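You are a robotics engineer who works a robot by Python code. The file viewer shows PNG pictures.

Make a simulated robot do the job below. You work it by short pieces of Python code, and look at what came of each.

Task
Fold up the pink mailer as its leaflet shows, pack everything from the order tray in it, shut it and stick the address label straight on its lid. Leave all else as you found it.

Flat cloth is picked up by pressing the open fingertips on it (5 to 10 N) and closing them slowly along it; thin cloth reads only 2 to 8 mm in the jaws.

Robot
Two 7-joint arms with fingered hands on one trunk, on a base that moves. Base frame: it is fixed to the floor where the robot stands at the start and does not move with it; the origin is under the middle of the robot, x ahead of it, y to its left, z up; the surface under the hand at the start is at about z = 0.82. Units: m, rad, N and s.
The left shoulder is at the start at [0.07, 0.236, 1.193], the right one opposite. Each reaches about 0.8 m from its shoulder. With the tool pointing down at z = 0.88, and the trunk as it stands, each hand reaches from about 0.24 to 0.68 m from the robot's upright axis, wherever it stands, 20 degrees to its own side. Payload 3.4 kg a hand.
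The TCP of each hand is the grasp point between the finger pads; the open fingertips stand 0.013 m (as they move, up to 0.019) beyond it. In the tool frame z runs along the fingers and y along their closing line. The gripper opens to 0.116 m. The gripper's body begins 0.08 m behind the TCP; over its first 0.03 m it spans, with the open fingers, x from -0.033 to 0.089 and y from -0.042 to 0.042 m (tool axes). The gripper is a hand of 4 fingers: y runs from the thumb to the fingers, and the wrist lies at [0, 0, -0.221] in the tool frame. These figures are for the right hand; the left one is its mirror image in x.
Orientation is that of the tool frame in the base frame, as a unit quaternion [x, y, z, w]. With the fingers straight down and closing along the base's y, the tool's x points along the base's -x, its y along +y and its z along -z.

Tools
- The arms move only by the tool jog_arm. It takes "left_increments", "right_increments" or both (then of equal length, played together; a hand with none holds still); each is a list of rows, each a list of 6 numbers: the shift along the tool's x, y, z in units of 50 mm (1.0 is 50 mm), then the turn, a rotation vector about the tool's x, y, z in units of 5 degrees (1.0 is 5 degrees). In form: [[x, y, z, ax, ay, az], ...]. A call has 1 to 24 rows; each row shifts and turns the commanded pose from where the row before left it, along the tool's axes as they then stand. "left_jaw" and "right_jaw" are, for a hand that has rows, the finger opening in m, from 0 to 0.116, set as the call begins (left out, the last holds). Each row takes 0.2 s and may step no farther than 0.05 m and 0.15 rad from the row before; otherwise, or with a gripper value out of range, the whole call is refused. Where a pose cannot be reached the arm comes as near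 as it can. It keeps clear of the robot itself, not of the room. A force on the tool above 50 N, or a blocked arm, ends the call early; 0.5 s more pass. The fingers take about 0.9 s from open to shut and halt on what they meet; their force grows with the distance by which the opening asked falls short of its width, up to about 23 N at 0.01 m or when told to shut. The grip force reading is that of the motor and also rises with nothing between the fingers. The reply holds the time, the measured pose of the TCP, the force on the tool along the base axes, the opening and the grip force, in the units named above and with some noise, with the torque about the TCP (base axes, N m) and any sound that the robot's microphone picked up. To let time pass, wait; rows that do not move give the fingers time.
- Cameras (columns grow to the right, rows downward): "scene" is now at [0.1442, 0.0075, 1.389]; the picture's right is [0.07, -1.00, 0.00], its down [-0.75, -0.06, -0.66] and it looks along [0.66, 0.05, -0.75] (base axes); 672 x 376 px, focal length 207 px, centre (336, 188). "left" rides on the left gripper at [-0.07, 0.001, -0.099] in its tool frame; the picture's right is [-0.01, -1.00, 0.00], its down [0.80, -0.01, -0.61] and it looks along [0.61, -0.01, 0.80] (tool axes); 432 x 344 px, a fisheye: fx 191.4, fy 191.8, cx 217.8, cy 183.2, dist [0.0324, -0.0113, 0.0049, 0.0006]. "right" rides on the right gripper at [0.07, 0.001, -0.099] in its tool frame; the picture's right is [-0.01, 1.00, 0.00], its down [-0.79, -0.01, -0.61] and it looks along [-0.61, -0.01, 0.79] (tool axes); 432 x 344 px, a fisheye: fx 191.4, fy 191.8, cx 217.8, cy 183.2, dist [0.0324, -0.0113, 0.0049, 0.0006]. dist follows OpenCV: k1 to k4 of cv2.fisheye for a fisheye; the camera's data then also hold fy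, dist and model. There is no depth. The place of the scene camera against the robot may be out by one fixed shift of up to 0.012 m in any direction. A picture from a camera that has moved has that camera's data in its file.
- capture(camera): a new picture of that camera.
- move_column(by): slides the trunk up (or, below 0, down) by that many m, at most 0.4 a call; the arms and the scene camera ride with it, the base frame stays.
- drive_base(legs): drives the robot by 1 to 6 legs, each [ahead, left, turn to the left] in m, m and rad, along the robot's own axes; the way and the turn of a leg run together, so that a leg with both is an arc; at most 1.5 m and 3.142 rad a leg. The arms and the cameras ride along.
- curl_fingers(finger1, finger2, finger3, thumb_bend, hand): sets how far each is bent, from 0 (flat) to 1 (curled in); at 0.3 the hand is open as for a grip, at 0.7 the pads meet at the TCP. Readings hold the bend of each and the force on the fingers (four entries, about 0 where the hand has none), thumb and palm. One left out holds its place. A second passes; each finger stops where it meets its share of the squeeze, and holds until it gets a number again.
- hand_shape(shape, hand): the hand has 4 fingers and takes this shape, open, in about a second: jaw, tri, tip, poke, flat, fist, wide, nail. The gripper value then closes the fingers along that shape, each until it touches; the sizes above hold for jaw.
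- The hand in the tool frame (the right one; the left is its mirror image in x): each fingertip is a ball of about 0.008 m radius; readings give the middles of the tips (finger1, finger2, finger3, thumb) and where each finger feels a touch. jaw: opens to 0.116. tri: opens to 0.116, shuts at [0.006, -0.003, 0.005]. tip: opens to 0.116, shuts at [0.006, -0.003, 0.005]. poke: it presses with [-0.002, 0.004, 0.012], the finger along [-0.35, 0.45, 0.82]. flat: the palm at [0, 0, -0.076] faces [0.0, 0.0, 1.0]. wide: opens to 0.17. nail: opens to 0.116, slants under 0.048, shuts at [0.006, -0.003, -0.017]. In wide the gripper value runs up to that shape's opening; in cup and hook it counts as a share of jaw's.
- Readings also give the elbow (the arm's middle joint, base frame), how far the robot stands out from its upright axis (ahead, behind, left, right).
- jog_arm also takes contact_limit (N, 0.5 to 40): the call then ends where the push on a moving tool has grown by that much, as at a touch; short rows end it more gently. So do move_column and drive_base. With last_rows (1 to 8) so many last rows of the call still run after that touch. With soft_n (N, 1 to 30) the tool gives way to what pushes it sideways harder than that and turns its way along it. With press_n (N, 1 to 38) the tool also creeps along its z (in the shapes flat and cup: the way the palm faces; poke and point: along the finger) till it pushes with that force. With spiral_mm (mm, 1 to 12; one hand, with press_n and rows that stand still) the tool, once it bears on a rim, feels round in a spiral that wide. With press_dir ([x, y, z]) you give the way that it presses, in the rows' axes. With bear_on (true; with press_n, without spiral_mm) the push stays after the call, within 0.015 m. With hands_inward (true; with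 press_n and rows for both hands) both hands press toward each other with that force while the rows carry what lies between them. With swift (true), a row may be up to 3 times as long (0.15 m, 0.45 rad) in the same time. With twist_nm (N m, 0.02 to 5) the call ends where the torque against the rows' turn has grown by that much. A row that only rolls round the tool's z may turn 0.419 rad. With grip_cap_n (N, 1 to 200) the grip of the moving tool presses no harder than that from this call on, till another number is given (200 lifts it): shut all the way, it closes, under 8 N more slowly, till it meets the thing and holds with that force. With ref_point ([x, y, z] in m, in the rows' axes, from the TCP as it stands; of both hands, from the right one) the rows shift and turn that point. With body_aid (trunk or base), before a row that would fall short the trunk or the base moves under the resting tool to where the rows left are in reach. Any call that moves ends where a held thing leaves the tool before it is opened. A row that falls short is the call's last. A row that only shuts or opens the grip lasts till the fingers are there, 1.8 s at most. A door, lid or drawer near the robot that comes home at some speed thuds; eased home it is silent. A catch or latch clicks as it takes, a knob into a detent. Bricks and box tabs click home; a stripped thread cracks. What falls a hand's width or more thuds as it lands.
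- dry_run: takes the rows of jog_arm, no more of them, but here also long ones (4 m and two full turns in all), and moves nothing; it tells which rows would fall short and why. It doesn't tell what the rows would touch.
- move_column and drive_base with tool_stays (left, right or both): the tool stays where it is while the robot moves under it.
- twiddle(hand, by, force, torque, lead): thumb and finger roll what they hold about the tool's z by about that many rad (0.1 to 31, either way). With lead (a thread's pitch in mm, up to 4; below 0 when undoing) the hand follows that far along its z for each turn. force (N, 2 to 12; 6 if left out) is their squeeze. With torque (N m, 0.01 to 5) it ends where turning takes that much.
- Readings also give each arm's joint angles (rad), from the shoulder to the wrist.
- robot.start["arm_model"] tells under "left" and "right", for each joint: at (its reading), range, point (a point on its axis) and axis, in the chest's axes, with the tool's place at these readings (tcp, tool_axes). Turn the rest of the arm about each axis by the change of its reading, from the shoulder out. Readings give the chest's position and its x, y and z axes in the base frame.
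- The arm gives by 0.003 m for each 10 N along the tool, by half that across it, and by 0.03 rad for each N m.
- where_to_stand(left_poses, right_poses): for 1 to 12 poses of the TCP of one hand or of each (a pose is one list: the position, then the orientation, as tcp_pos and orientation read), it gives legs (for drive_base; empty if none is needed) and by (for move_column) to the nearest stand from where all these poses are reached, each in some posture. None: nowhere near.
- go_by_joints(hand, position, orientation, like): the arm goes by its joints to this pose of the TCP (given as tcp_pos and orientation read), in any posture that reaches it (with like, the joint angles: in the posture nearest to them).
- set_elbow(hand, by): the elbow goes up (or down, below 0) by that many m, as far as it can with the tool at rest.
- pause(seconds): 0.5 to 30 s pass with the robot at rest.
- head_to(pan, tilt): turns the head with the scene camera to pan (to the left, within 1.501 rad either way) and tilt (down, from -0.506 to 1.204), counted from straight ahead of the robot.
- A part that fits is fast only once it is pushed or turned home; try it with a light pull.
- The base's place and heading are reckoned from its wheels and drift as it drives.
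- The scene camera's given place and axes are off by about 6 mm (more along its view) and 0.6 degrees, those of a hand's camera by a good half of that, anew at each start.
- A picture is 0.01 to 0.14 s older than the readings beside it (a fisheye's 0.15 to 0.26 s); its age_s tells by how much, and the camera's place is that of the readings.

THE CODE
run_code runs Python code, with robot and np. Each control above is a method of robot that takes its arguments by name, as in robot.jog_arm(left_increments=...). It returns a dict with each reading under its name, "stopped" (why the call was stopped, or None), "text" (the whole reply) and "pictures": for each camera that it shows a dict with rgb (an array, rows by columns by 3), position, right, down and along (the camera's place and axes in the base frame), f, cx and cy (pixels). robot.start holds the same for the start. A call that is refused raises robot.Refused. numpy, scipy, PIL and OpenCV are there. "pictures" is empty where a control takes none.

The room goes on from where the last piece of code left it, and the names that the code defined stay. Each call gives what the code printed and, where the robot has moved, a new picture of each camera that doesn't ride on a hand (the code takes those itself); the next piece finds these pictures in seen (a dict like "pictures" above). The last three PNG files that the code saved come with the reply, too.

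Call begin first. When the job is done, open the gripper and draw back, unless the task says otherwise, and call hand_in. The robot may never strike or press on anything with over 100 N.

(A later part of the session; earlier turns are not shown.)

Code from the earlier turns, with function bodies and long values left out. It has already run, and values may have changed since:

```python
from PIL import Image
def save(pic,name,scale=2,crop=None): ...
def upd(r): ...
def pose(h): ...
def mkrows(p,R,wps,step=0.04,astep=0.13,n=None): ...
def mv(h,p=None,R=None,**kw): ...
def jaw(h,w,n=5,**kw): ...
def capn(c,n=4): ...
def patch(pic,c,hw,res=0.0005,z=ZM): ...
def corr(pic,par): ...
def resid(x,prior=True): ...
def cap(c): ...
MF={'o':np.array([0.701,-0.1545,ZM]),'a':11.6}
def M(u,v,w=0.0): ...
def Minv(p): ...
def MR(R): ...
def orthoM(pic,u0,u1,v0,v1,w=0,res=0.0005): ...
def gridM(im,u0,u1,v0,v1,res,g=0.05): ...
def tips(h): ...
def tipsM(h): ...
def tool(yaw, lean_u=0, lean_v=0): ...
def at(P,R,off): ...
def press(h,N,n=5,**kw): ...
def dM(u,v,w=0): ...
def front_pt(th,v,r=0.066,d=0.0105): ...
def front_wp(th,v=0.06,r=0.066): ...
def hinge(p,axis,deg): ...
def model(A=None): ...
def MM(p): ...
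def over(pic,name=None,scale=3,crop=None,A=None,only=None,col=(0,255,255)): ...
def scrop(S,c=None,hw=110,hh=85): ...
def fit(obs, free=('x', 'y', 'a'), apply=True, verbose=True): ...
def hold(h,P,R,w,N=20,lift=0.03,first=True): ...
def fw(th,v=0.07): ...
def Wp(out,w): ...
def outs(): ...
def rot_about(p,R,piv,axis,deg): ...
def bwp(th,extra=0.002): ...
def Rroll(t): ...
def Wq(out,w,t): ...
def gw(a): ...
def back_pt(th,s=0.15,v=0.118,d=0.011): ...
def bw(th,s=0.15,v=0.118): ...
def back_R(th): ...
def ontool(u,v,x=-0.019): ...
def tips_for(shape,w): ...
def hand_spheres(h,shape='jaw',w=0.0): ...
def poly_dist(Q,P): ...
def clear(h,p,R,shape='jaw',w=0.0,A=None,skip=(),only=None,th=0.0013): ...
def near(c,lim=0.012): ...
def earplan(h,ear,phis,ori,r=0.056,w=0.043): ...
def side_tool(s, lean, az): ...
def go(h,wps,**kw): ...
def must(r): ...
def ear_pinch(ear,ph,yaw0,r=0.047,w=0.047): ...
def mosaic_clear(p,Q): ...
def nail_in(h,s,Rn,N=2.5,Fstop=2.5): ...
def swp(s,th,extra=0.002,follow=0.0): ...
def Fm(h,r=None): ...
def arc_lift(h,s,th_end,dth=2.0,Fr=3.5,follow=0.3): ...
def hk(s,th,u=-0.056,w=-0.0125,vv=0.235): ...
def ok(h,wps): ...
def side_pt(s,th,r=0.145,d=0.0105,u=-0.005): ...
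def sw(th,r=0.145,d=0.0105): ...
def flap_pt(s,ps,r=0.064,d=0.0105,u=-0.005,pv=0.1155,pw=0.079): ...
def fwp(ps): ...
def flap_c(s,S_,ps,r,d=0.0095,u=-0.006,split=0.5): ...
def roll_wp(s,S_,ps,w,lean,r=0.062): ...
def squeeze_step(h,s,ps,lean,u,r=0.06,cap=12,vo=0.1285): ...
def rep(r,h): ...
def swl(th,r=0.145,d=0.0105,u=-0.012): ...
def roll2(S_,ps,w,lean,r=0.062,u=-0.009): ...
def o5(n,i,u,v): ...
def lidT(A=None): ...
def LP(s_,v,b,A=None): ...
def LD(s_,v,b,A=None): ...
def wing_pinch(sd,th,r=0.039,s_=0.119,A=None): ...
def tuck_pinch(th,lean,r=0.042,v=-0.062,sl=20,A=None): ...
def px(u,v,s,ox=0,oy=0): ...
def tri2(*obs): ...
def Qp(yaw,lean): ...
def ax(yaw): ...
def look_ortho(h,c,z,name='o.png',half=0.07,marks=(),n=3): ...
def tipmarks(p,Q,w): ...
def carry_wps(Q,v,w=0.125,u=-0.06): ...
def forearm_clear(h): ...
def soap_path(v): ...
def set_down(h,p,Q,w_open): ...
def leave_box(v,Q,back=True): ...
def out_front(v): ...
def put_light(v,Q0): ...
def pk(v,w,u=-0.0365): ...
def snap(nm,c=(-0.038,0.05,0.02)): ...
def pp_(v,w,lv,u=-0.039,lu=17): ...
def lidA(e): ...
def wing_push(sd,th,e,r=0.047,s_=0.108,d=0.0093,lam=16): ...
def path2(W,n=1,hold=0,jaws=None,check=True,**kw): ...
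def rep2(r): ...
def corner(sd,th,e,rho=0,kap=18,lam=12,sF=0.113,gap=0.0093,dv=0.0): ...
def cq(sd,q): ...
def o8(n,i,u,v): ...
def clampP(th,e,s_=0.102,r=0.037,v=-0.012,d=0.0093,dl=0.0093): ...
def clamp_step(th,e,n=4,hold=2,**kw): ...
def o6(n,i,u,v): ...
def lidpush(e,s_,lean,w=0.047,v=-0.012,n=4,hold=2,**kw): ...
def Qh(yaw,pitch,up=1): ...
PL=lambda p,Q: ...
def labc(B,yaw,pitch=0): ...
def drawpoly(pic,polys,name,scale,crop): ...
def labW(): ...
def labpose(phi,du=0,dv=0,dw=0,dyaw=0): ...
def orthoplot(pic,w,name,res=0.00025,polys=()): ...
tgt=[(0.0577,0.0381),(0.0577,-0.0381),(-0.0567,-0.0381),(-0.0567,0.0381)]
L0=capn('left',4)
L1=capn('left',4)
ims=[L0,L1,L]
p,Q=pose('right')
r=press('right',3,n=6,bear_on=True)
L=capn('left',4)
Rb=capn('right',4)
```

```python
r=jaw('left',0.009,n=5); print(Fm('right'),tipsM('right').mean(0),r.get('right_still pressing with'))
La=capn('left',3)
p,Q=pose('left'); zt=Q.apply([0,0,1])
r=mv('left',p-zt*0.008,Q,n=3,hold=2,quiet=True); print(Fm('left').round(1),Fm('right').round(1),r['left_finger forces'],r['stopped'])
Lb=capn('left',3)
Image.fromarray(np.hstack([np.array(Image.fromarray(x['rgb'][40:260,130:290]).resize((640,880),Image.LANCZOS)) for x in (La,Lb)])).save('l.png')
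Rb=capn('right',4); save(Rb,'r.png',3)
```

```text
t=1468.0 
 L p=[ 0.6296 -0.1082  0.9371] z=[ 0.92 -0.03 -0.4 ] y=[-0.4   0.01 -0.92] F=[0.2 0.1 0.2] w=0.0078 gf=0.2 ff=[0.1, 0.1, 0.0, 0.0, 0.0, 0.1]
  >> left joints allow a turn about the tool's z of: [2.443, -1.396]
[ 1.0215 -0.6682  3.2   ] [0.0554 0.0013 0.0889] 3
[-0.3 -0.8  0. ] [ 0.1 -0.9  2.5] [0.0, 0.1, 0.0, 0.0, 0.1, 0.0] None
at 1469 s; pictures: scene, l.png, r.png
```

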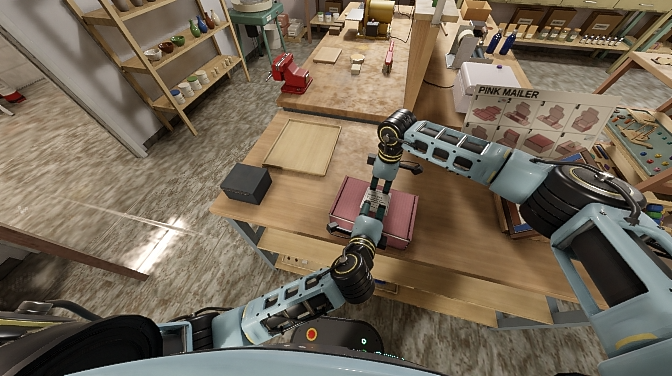

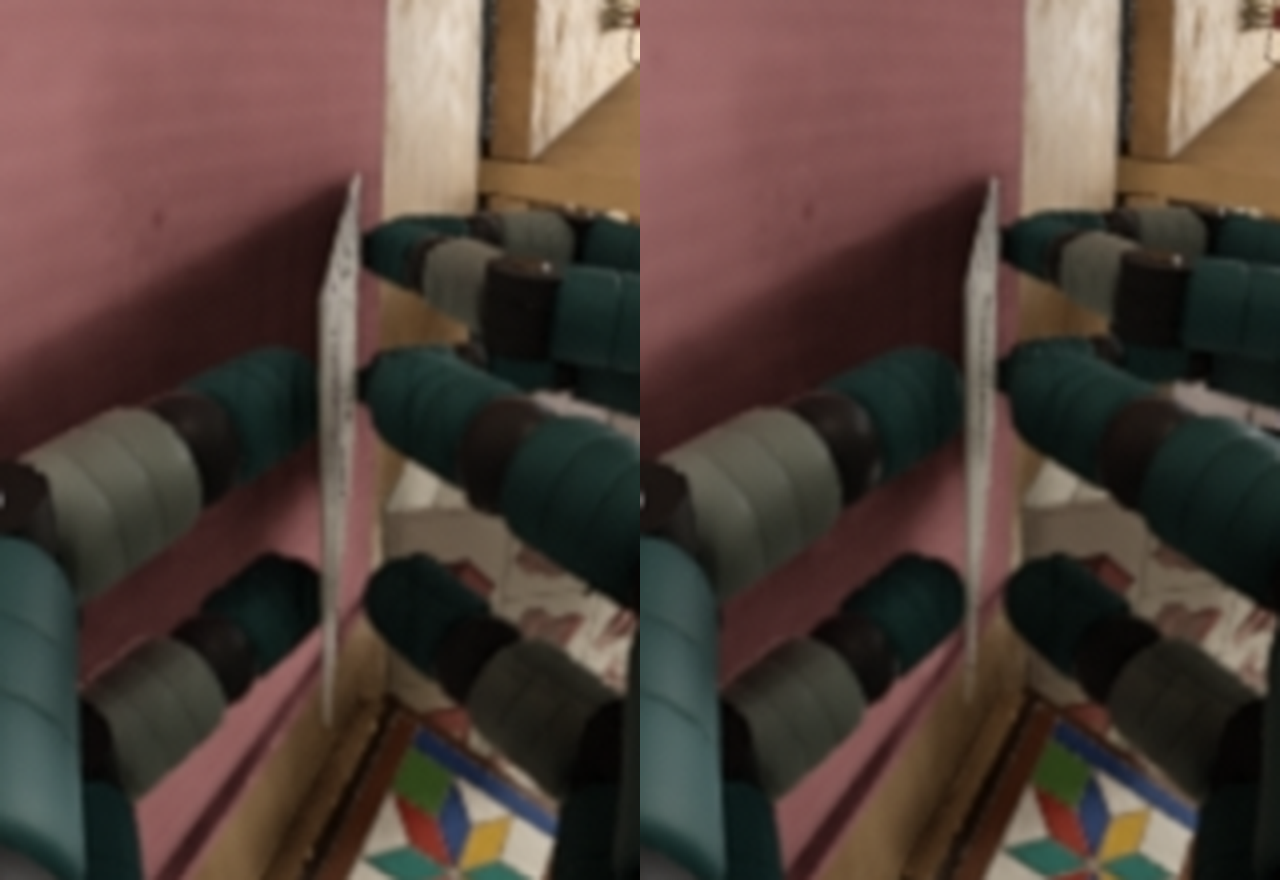

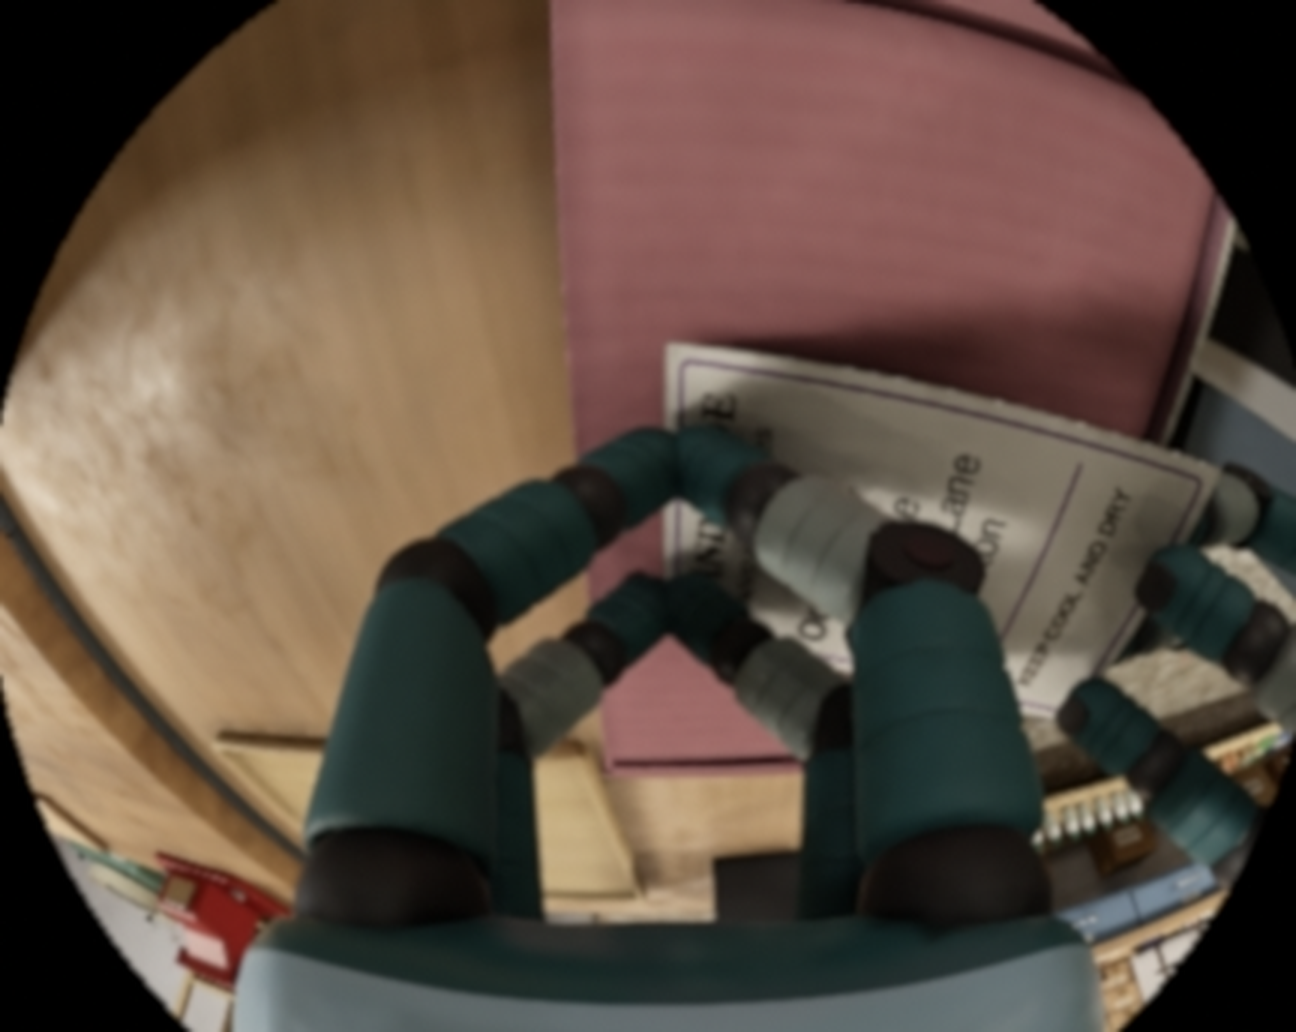

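```python
p,Q=pose('left')
r=mv('left',p-zt*0.024,Q,n=8,hold=4,quiet=True); print(Fm('left').round(1),Fm('right').round(1),r['stopped'],[l for l in r['text'].split('\n') if 'heard' in l]); print(tipsM('right').mean(0))
L=capn('left',3); save(L,'l.png',3)
Rb=capn('right',4); save(Rb,'r.png',3); orthoplot(Rb,0.076,'o.png',polys=[(tgt,(0,255,0))])
```

```text
[-1.   0.1  0.2] [ 0.  -0.3  2.8] None []
[ 0.0536 -0.0001  0.0859]
at 1472 s; pictures: scene, l.png, r.png, o.png
```

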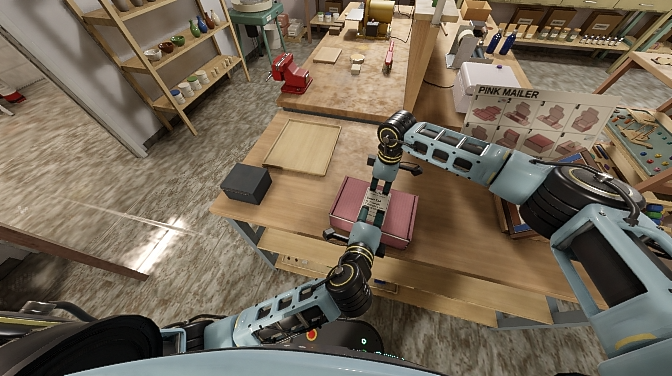

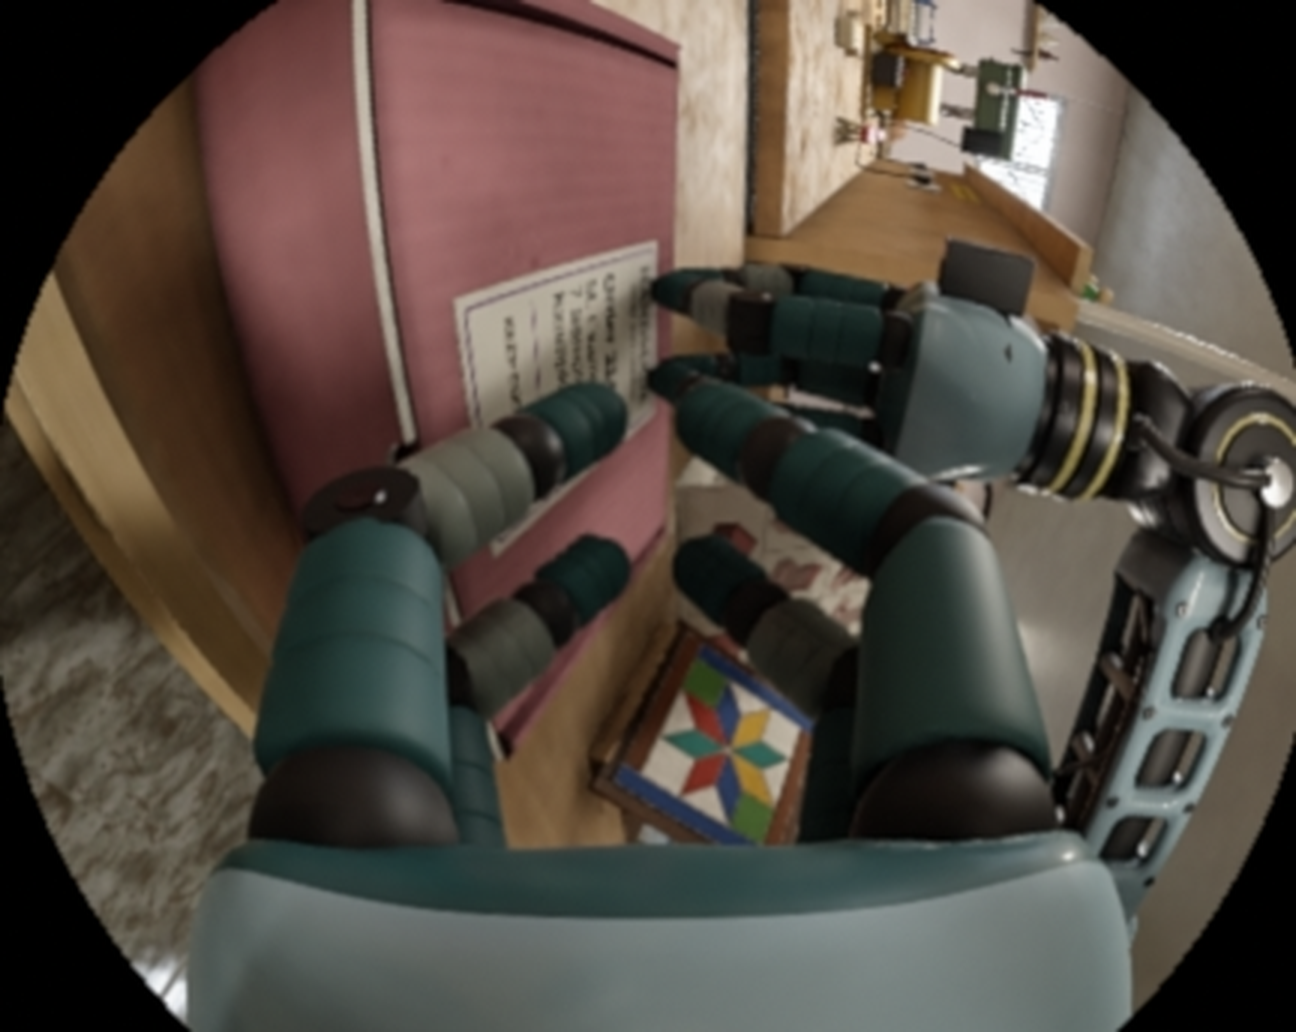

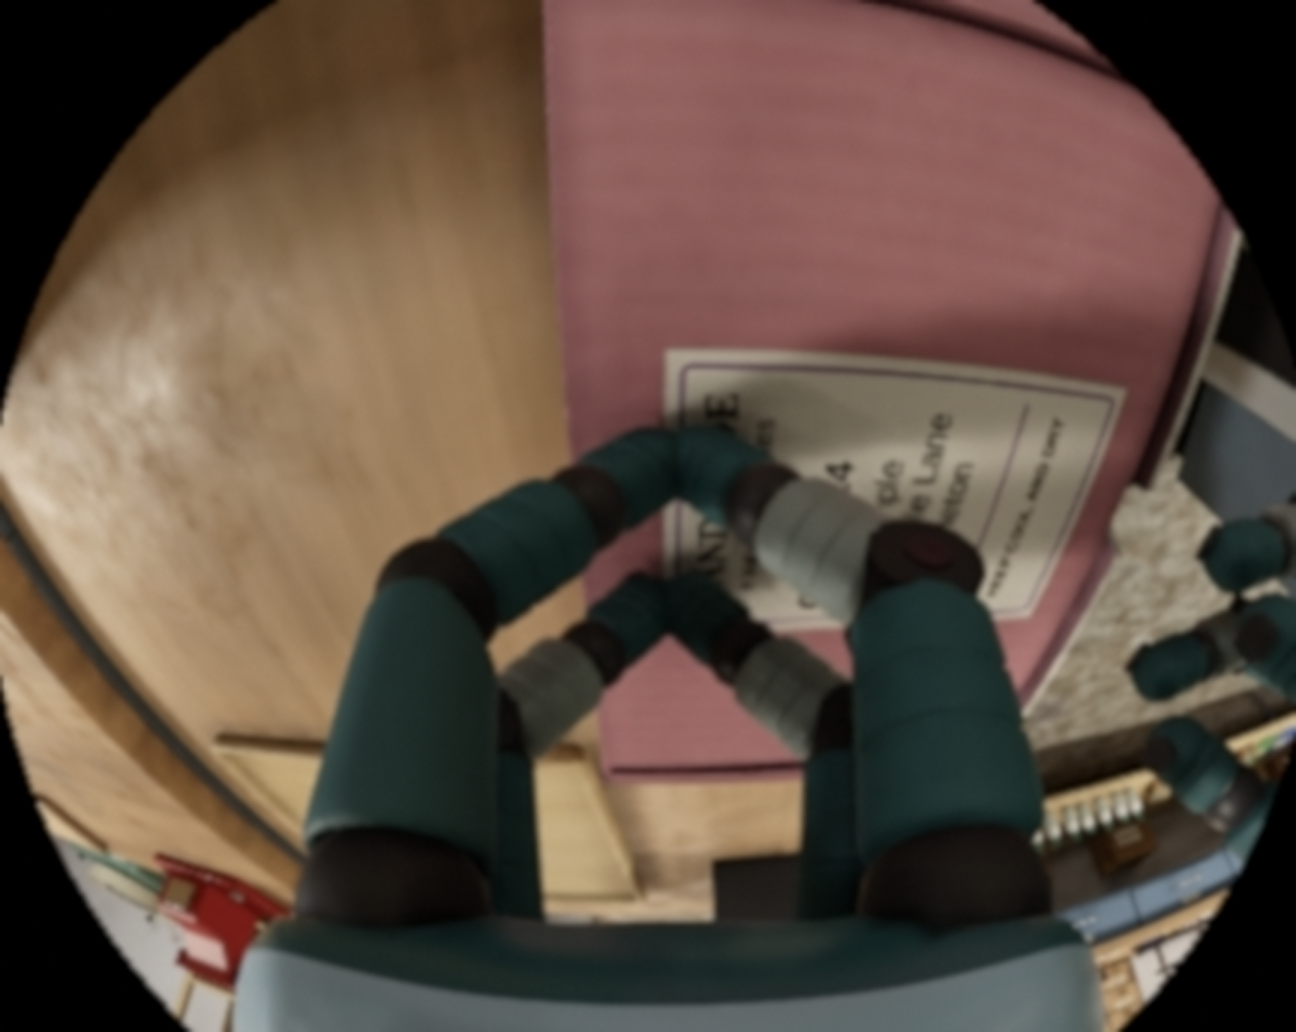

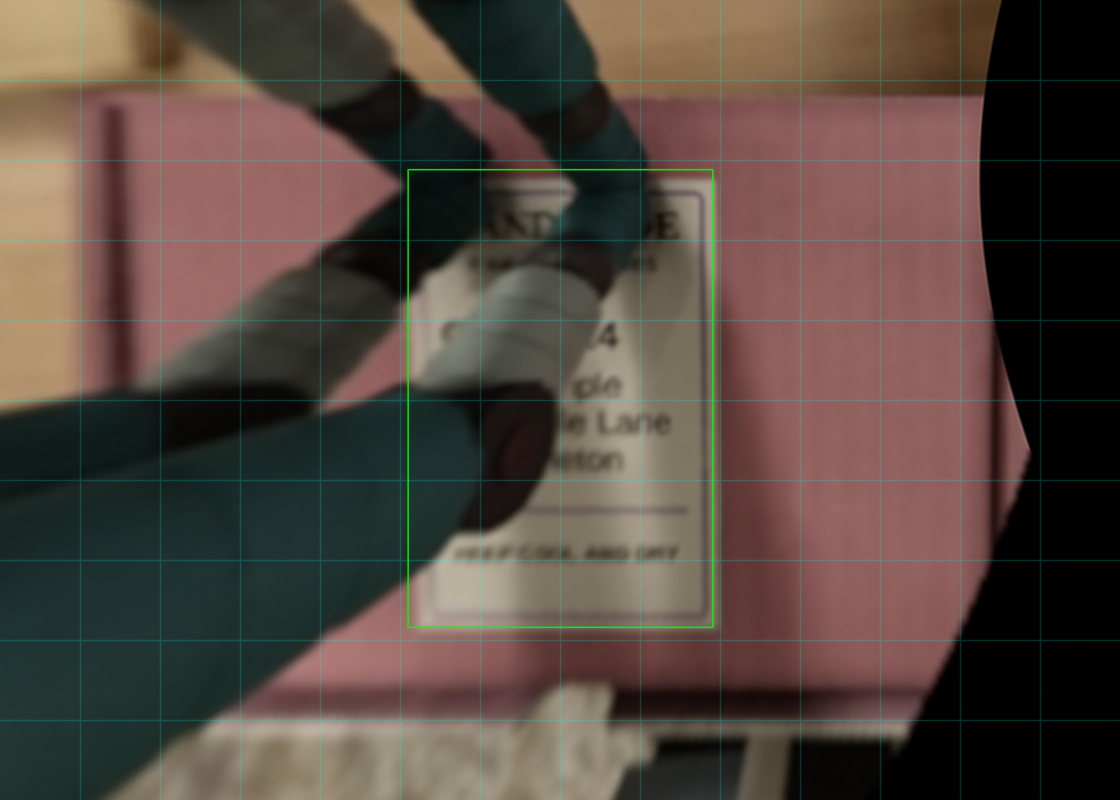

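```python
p,Q=pose('left')
r=go('left',[(p+dM(-0.01,0.02,0.015),Q),(M(-0.075,0.20,0.15),Qh(0,20,-1))],quiet=True,step=0.03)
heard=lambda r:[l for l in r['text'].split('\n') if 'heard' in l]
r=press('right',10,n=10); print(heard(r))
def dab(u,v,N=10,n=10):
    p,Q=pose('right'); Q=tool(90,0,0)
    mv('right',p+[0,0,0.012],Q,n=2,quiet=True)
    mv('right',M(u,v,0.102),Q,quiet=True,hold=1)
    r=mv('right',M(u,v,0.088),Q,step=0.003,contact_limit=2,quiet=True)
    r=upd(robot.jog_arm(right_increments=[[0.]*6]*n,press_n=N))
    print(u,v,Minv(pose('right')[0]).round(4),Fm('right').round(1),r['stopped'],heard(r)); return r
r=dab(0.0,0.0,12,12)
Rb=capn('right',4); save(Rb,'r.png',3); orthoplot(Rb,0.076,'o.png',polys=[(tgt,(0,255,0))])
```

```text
t=1475.8 
 R p=[ 0.7253 -0.1097  0.9101] z=[ 0. -0. -1.] y=[-1.    0.03 -0.  ] F=[-1.5 -0.7  9.8] w=0.0000 gf=22.9 ff=[0.1, 0.0, 0.1, 0.1, 0.1, 0.0]
  >> right joints allow a turn about the tool's z of: [1.92, -4.189]
[]
t=1479.8 STOPPED: stopped in row 6 (right hand): the force on the tool changed by as much as was asked; the commanded pose now lies on the row's line, as far along as the tool got 
 R p=[ 0.6714 -0.1099  0.91  ] z=[-0. -0. -1.] y=[-1.    0.04  0.  ] F=[-0.2 -0.6  2.1] w=0.0000 gf=23.4 ff=[0.1, 0.0, 0.0, 0.0, 0.0, 0.0]
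  >> right joints allow a turn about the tool's z of: [2.094, -4.363]
  >> stopped in row 6 (right hand): the force on the tool changed by as much as was asked; the commanded pose now lies on the row's line, as far along as the tool got
0.0 0.0 [ 0.0004 -0.0007  0.0883] [-0.  -2.  11.2] None []
at 1482 s; pictures: scene, r.png, o.png
```

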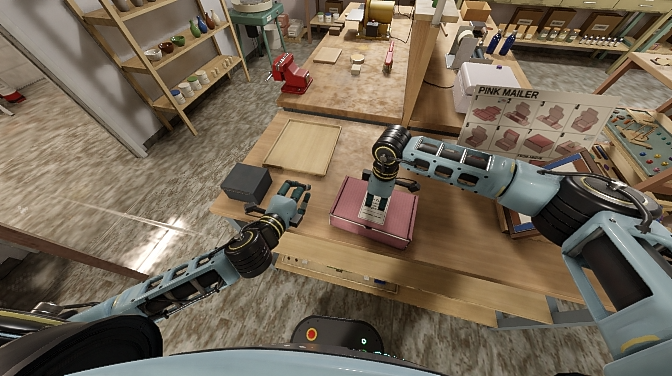

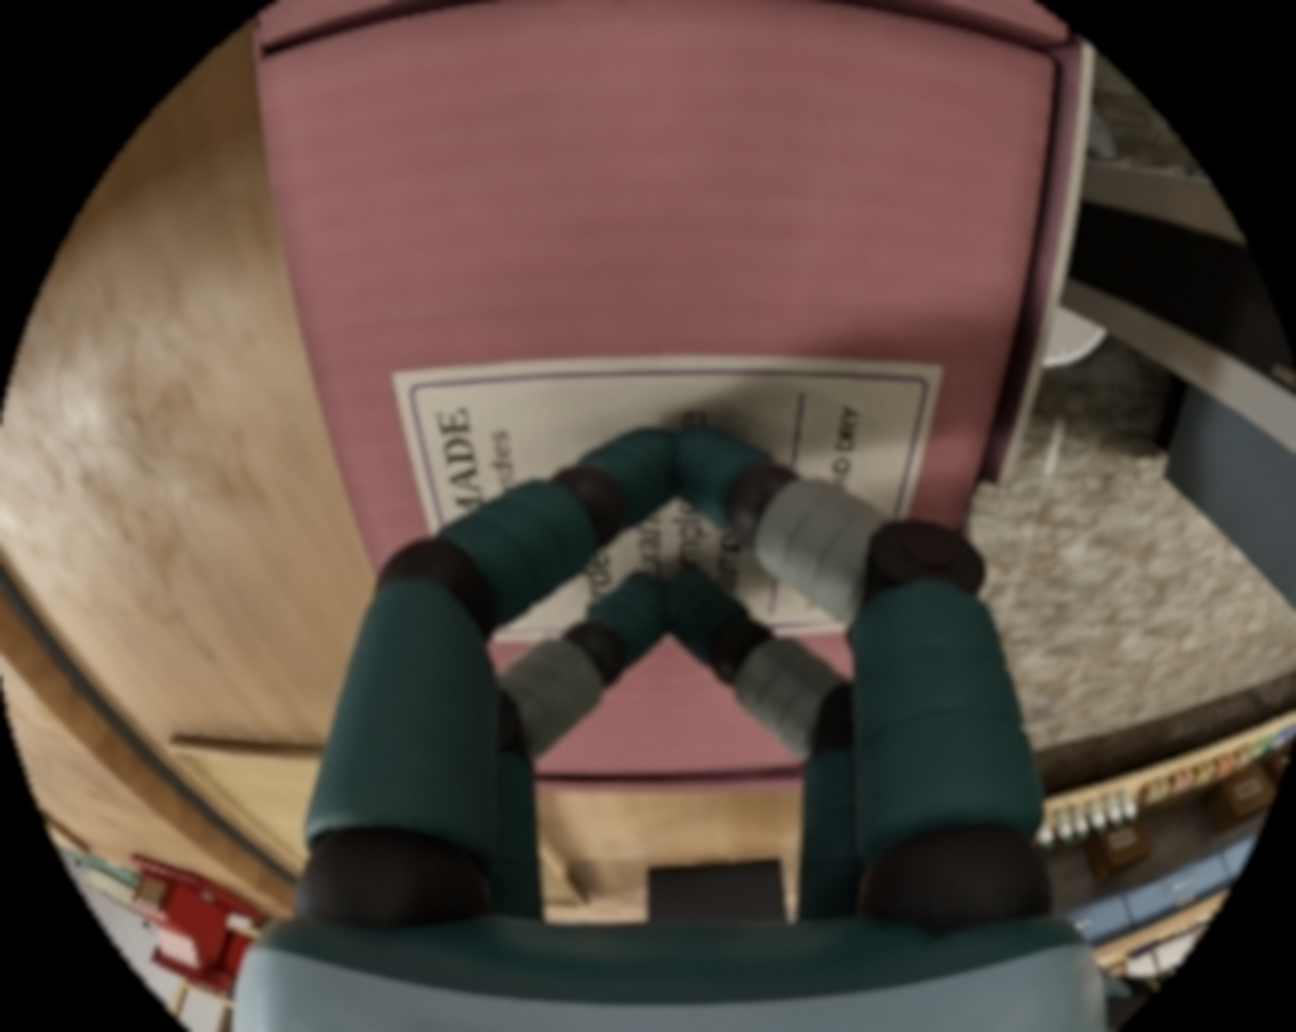

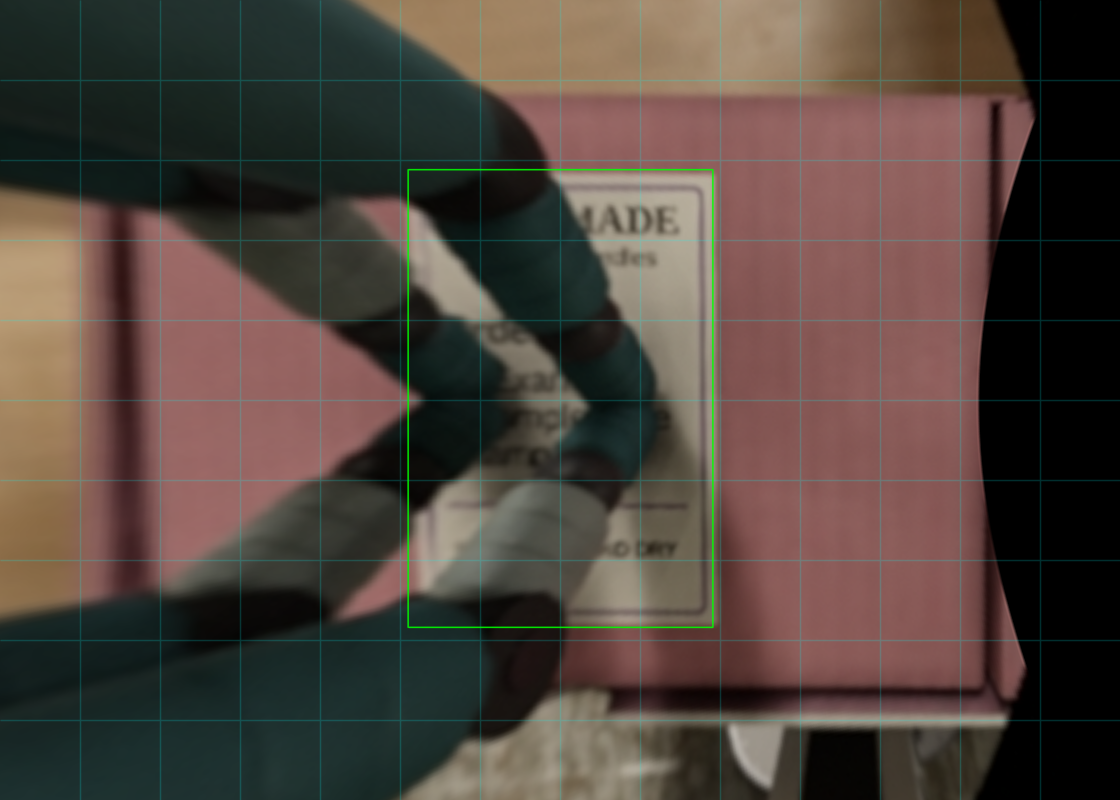

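```python
def dab(u,v,N=10,n=9):
    p,Q=pose('right'); Q=tool(90,0,0)
    mv('right',p+[0,0,0.012],Q,n=2,quiet=True)
    mv('right',M(u,v,0.099),Q,quiet=True,hold=1)
    p,Rq=pose('right'); r=upd(robot.jog_arm(right_increments=mkrows(p,Rq,[(M(u,v,0.086),Q)],0.003),contact_limit=2))
    r=upd(robot.jog_arm(right_increments=[[0.]*6]*n,press_n=N))
    print(u,v,Minv(pose('right')[0]).round(4),Fm('right').round(1),r['stopped'],heard(r)); return r
for u,v in [(-0.023,0),(-0.044,0.011),(-0.044,-0.011),(0.023,0),(0.044,0.011),(0.044,-0.011)]:
    r=dab(u,v,11)
p,Q=pose('right'); mv('right',p+[0,0,0.015],Q,n=2,quiet=True)
r=go('right',[(M(0.0,0.0,0.17),tool(90,0,0))],quiet=True,hold=5,jaw=0.116)
Rb=capn('right',6); save(Rb,'r.png',3); orthoplot(Rb,0.0755,'o.png',polys=[(tgt,(0,255,0))])
```

```text
-0.023 0 [-0.0241 -0.0005  0.0862] [-0.7 -0.5  9.8] None []
-0.044 0.011 [-0.0447  0.0111  0.0858] [-0.4 -0.9 10.3] None []
-0.044 -0.011 [-0.0457 -0.0105  0.0866] [-0.2 -0.  11.7] None []
0.023 0 [0.0234 0.0006 0.0882] [-1.1 -0.1 10.7] None []
0.044 0.011 [0.0421 0.0114 0.0884] [-0.2  0.6  9.9] None []
0.044 -0.011 [ 0.043  -0.0105  0.0895] [-0.9 -0.6 10.1] None []
at 1517 s; pictures: scene, r.png, o.png
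```

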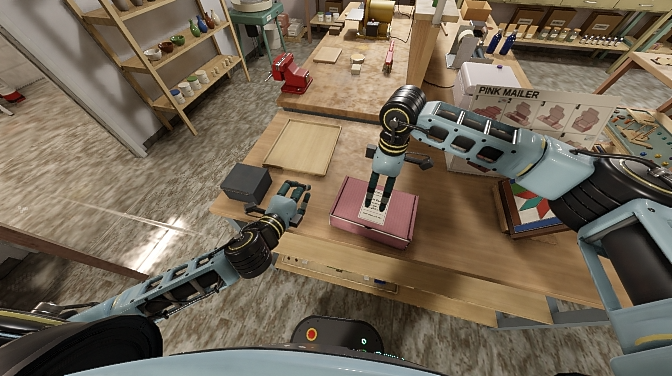

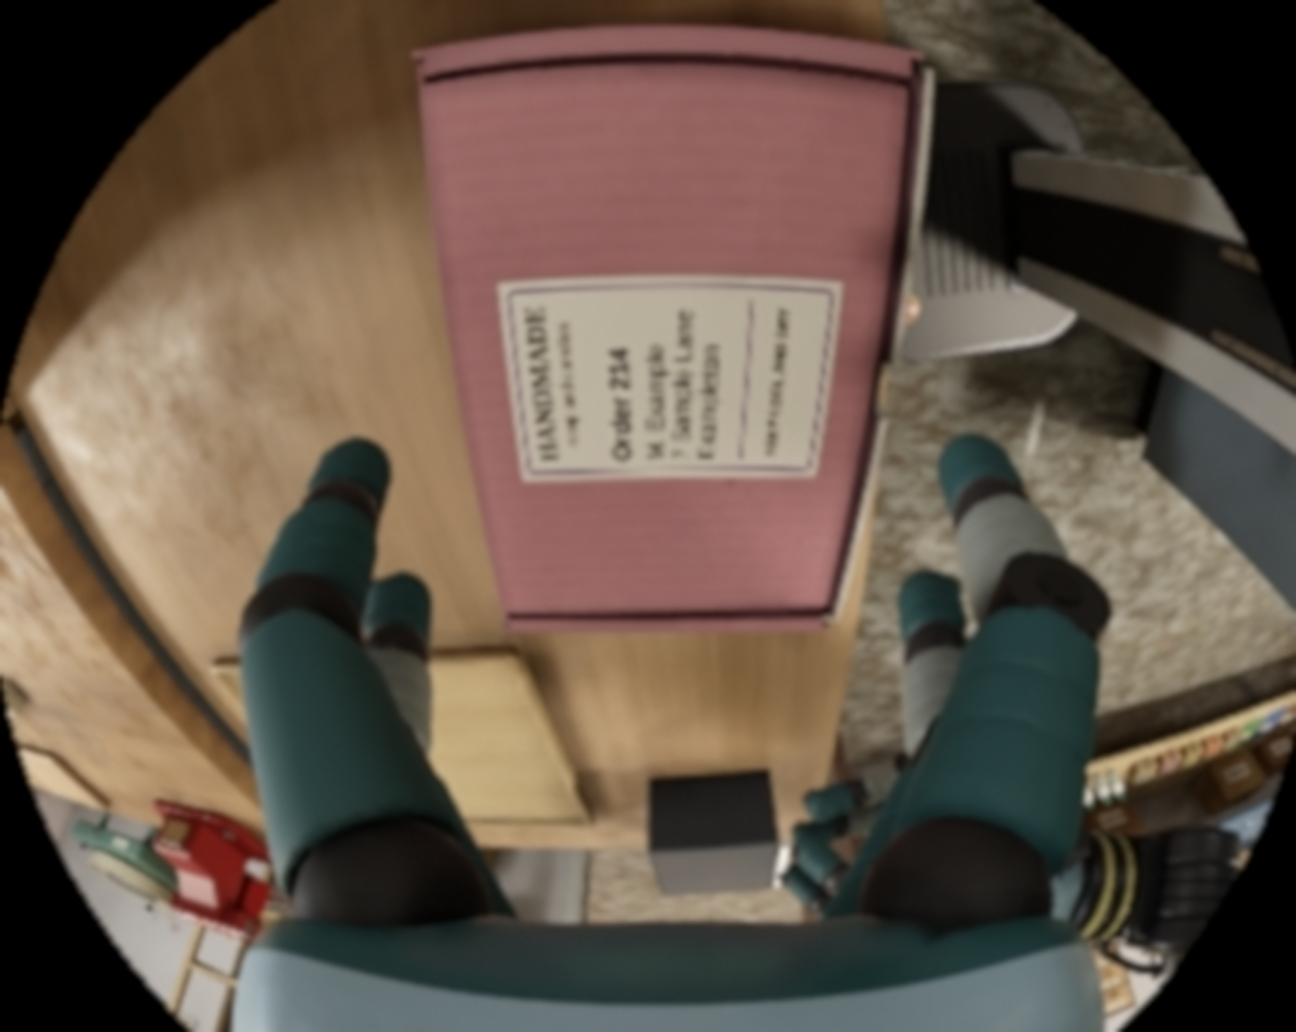

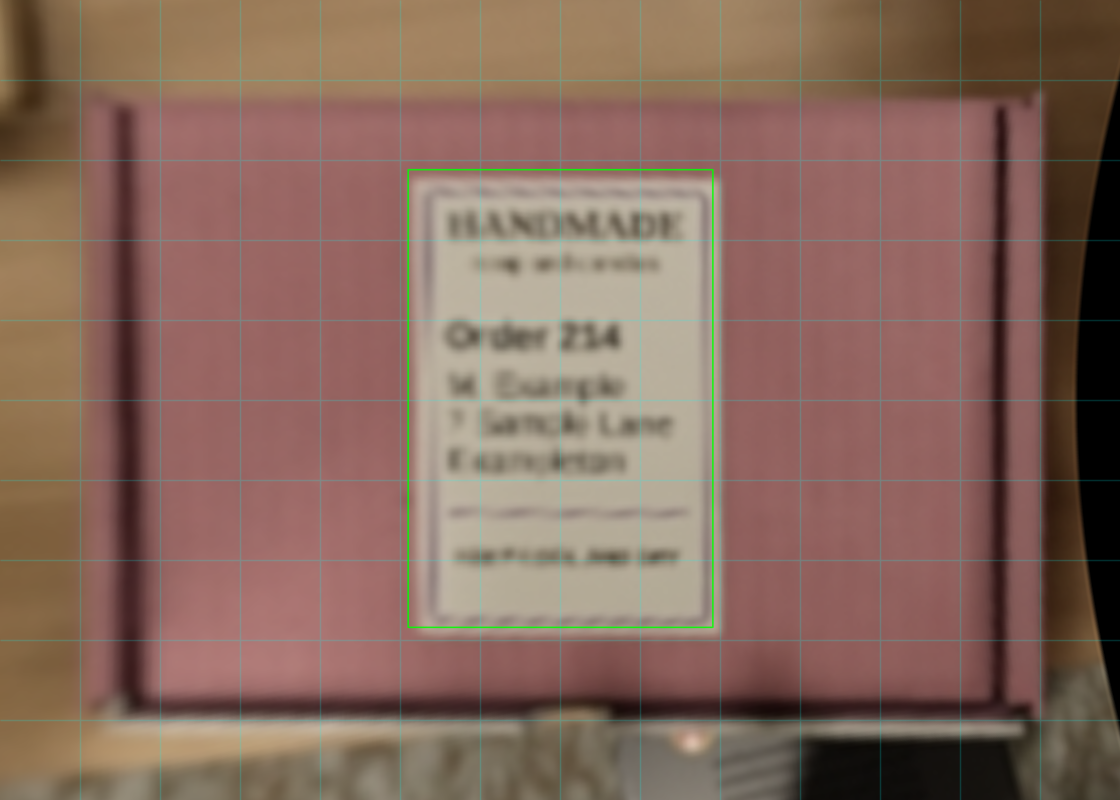

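```python
Q=tool(90,0,0)
r=go('right',[(M(0.0,-0.071,0.12),Q)],quiet=True,hold=5,jaw=0.0)
r=go('right',[(M(0.0,-0.071,0.097),Q)],quiet=True,hold=2)
p,Rq=pose('right'); r=upd(robot.jog_arm(right_increments=mkrows(p,Rq,[(M(0,-0.071,0.085),Q)],0.002),contact_limit=1.5))
r=upd(robot.jog_arm(right_increments=[[0.]*6]*5,press_n=1.5)); print(Minv(pose('right')[0]).round(4),Fm('right').round(1))
Sa=capn('scene',4); Ra=capn('right',4)
for i in range(4):
    p,Rq=pose('right'); d=Rq.inv().apply(dM(0,0.00175,0))/0.05
    r=upd(robot.jog_arm(right_increments=[[d[0],d[1],0,0,0,0]]*2+[[0.]*6]*2,press_n=1.5)); print(Minv(pose('right')[0]).round(4),Fm('right').round(1),heard(r))
    if abs(Fm('right')[1])>3: break
Rb=capn('right',4); save(Rb,'r0.png',3)
p,Q=pose('right'); mv('right',p+[0,0,0.015],Q,n=2,quiet=True)
r=go('right',[(M(0.0,0.0,0.17),tool(90,0,0))],quiet=True,hold=5,jaw=0.116)
Rb=capn('right',6); orthoplot(Rb,0.0755,'o.png',polys=[(tgt,(0,255,0))])
```

```text
[ 0.0001 -0.0707  0.0883] [-0.6  0.1  1.6]
[ 0.0005 -0.0687  0.0896] [ 0.3 -0.5  1.1] []
[ 0.0005 -0.0651  0.0889] [-0.4 -1.   1.6] []
[ 0.0008 -0.0606  0.0885] [ 1.1 -1.3  1.9] []
[ 0.0004 -0.0576  0.0887] [-0.6 -1.1  1.4] []
at 1531 s; pictures: scene, r0.png, o.png
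```

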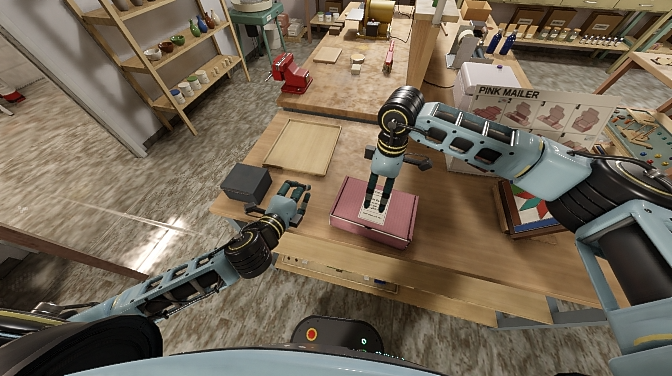

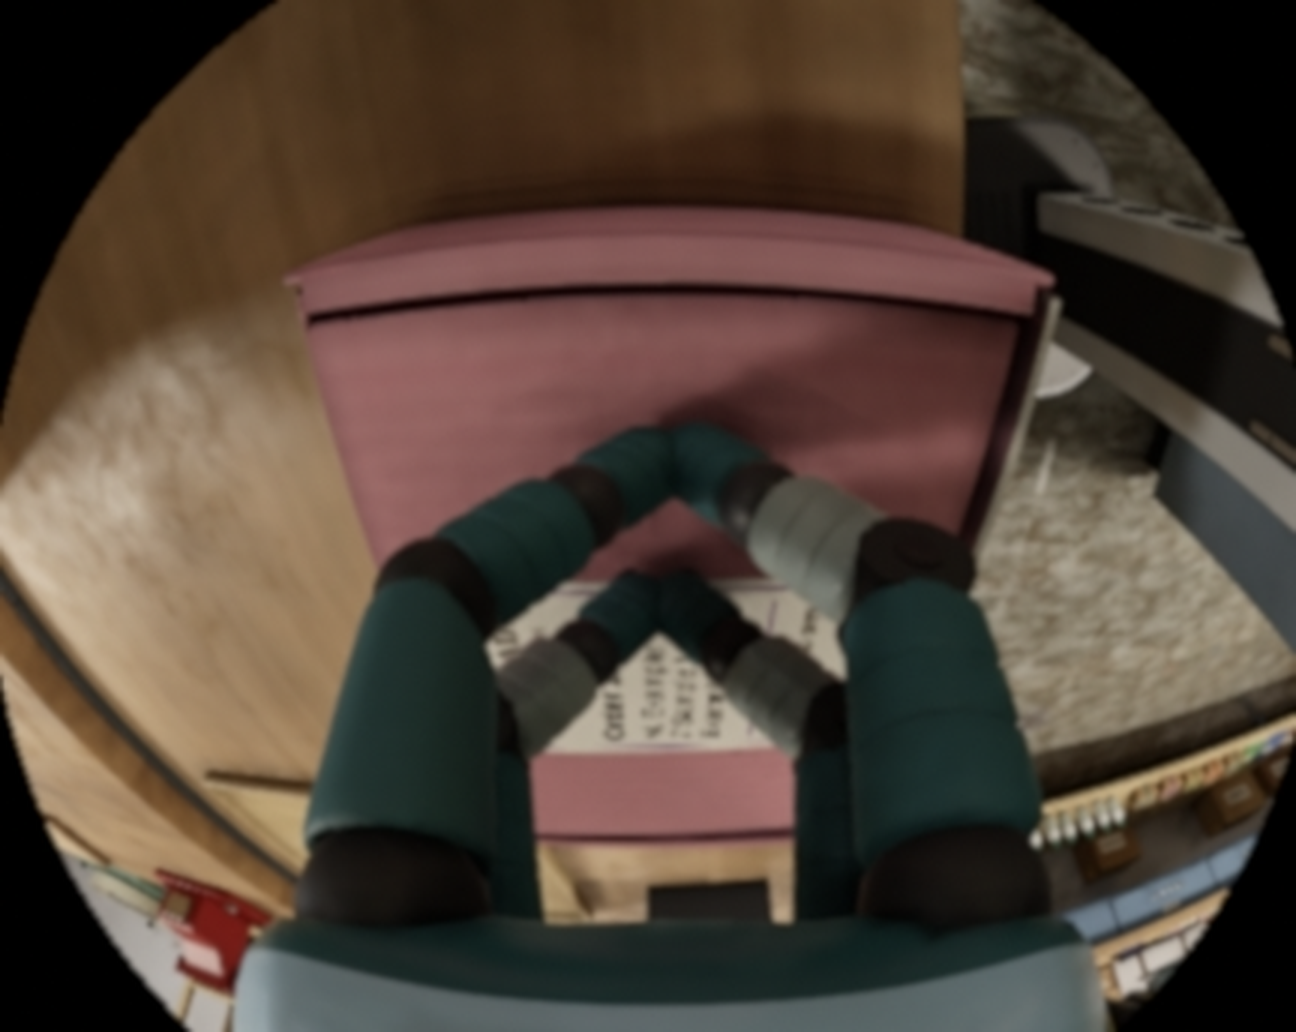

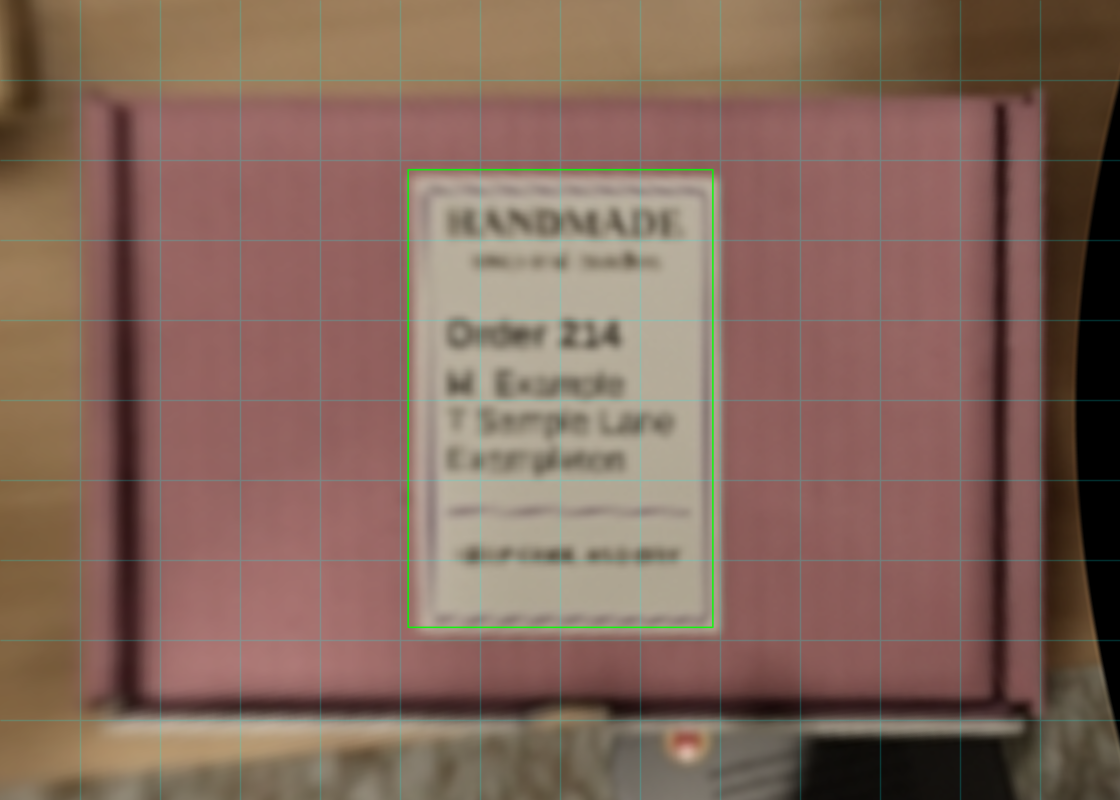

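```python
Q=tool(90,0,0)
r=go('right',[(M(0.04,0,0.12),Q)],quiet=True,hold=5,jaw=0.0)
r=go('right',[(M(0.04,0,0.099),Q)],quiet=True,hold=2)
p,Rq=pose('right'); r=upd(robot.jog_arm(right_increments=mkrows(p,Rq,[(M(0.04,0,0.086),Q)],0.002),contact_limit=1.5))
r=upd(robot.jog_arm(right_increments=[[0.]*6]*4,press_n=2.5))
p,Rq=pose('right'); d=Rq.inv().apply(dM(-0.004,0,0))/0.05
r=upd(robot.jog_arm(right_increments=[[d[0],d[1],0,0,0,0]]*4+[[0.]*6]*2,press_n=2.5)); print(Minv(pose('right')[0]).round(4),Fm('right').round(1),heard(r))
Rb=capn('right',4); orthoplot(Rb,0.0755,'o.png',polys=[(tgt,(0,255,0))])
```

```text
[ 0.024  -0.0005  0.0892] [-0.5 -0.1  3.2] []
at 1540 s; pictures: scene, o.png
```

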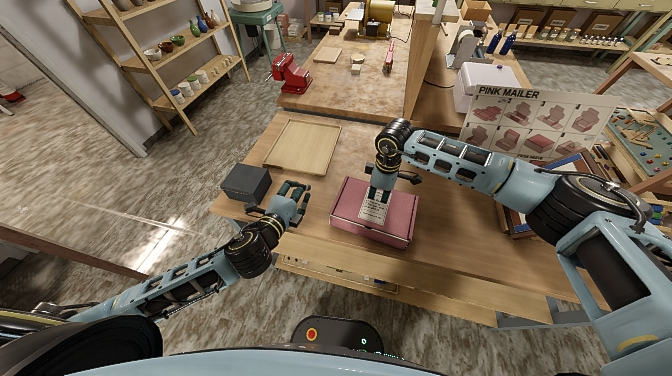

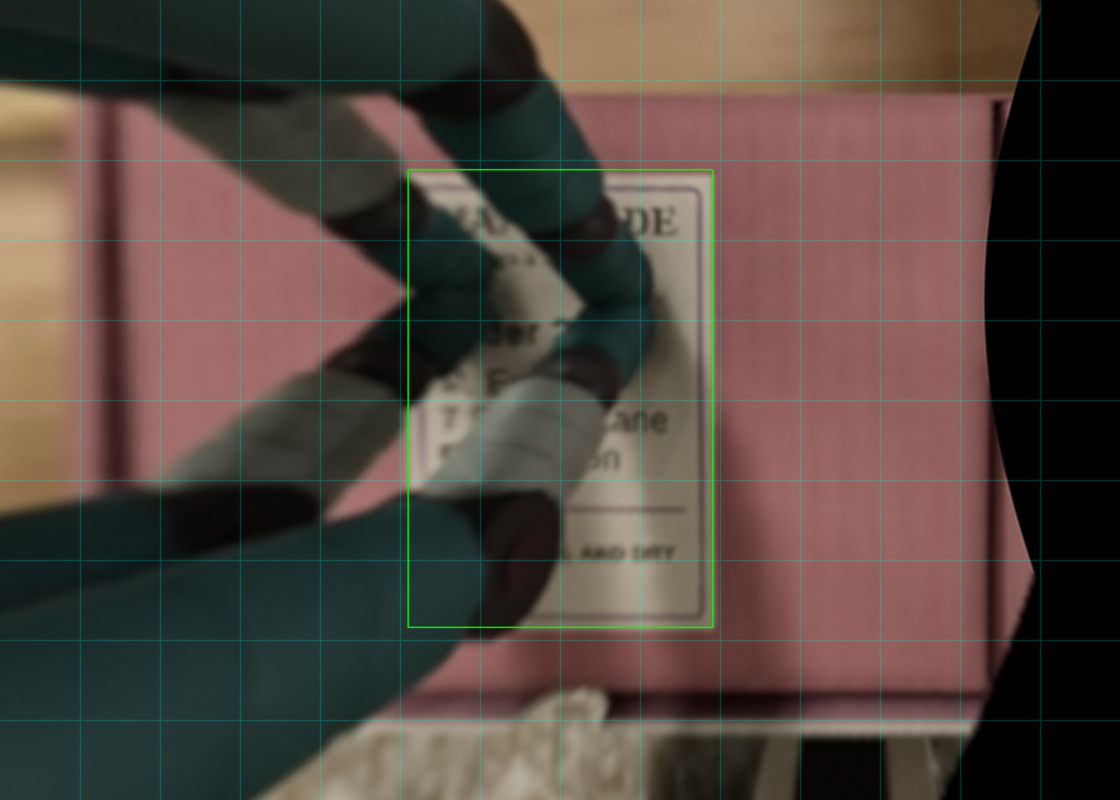

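```python
r=upd(robot.jog_arm(right_increments=[[d[0],d[1],0,0,0,0]]*16+[[0.]*6]*2,press_n=2.5)); print(Minv(pose('right')[0]).round(4),Fm('right').round(1),heard(r))
r=dab(0.0,0.0,14,20)
p,Q=pose('right'); mv('right',p+[0,0,0.015],Q,n=3,quiet=True)
r=go('right',[(M(0.0,0.0,0.17),tool(90,0,0))],quiet=True,hold=5,jaw=0.116)
r=upd(robot.pause(seconds=20)); print(heard(r))
Rb=capn('right',6); orthoplot(Rb,0.0755,'o.png',polys=[(tgt,(0,255,0))])
L=capn('left',4); 
im=Image.fromarray(L['rgb']).rotate(90,expand=True); im=im.resize((im.width*3,im.height*3),Image.LANCZOS); im.save('l.png')
```

```text
[-0.0389 -0.0007  0.0881] [0.1 0.6 0.8] []
0.0 0.0 [-0.0003  0.      0.0883] [-1.7 -0.1 13.6] None []
[]
at 1574 s; pictures: scene, o.png, l.png
```

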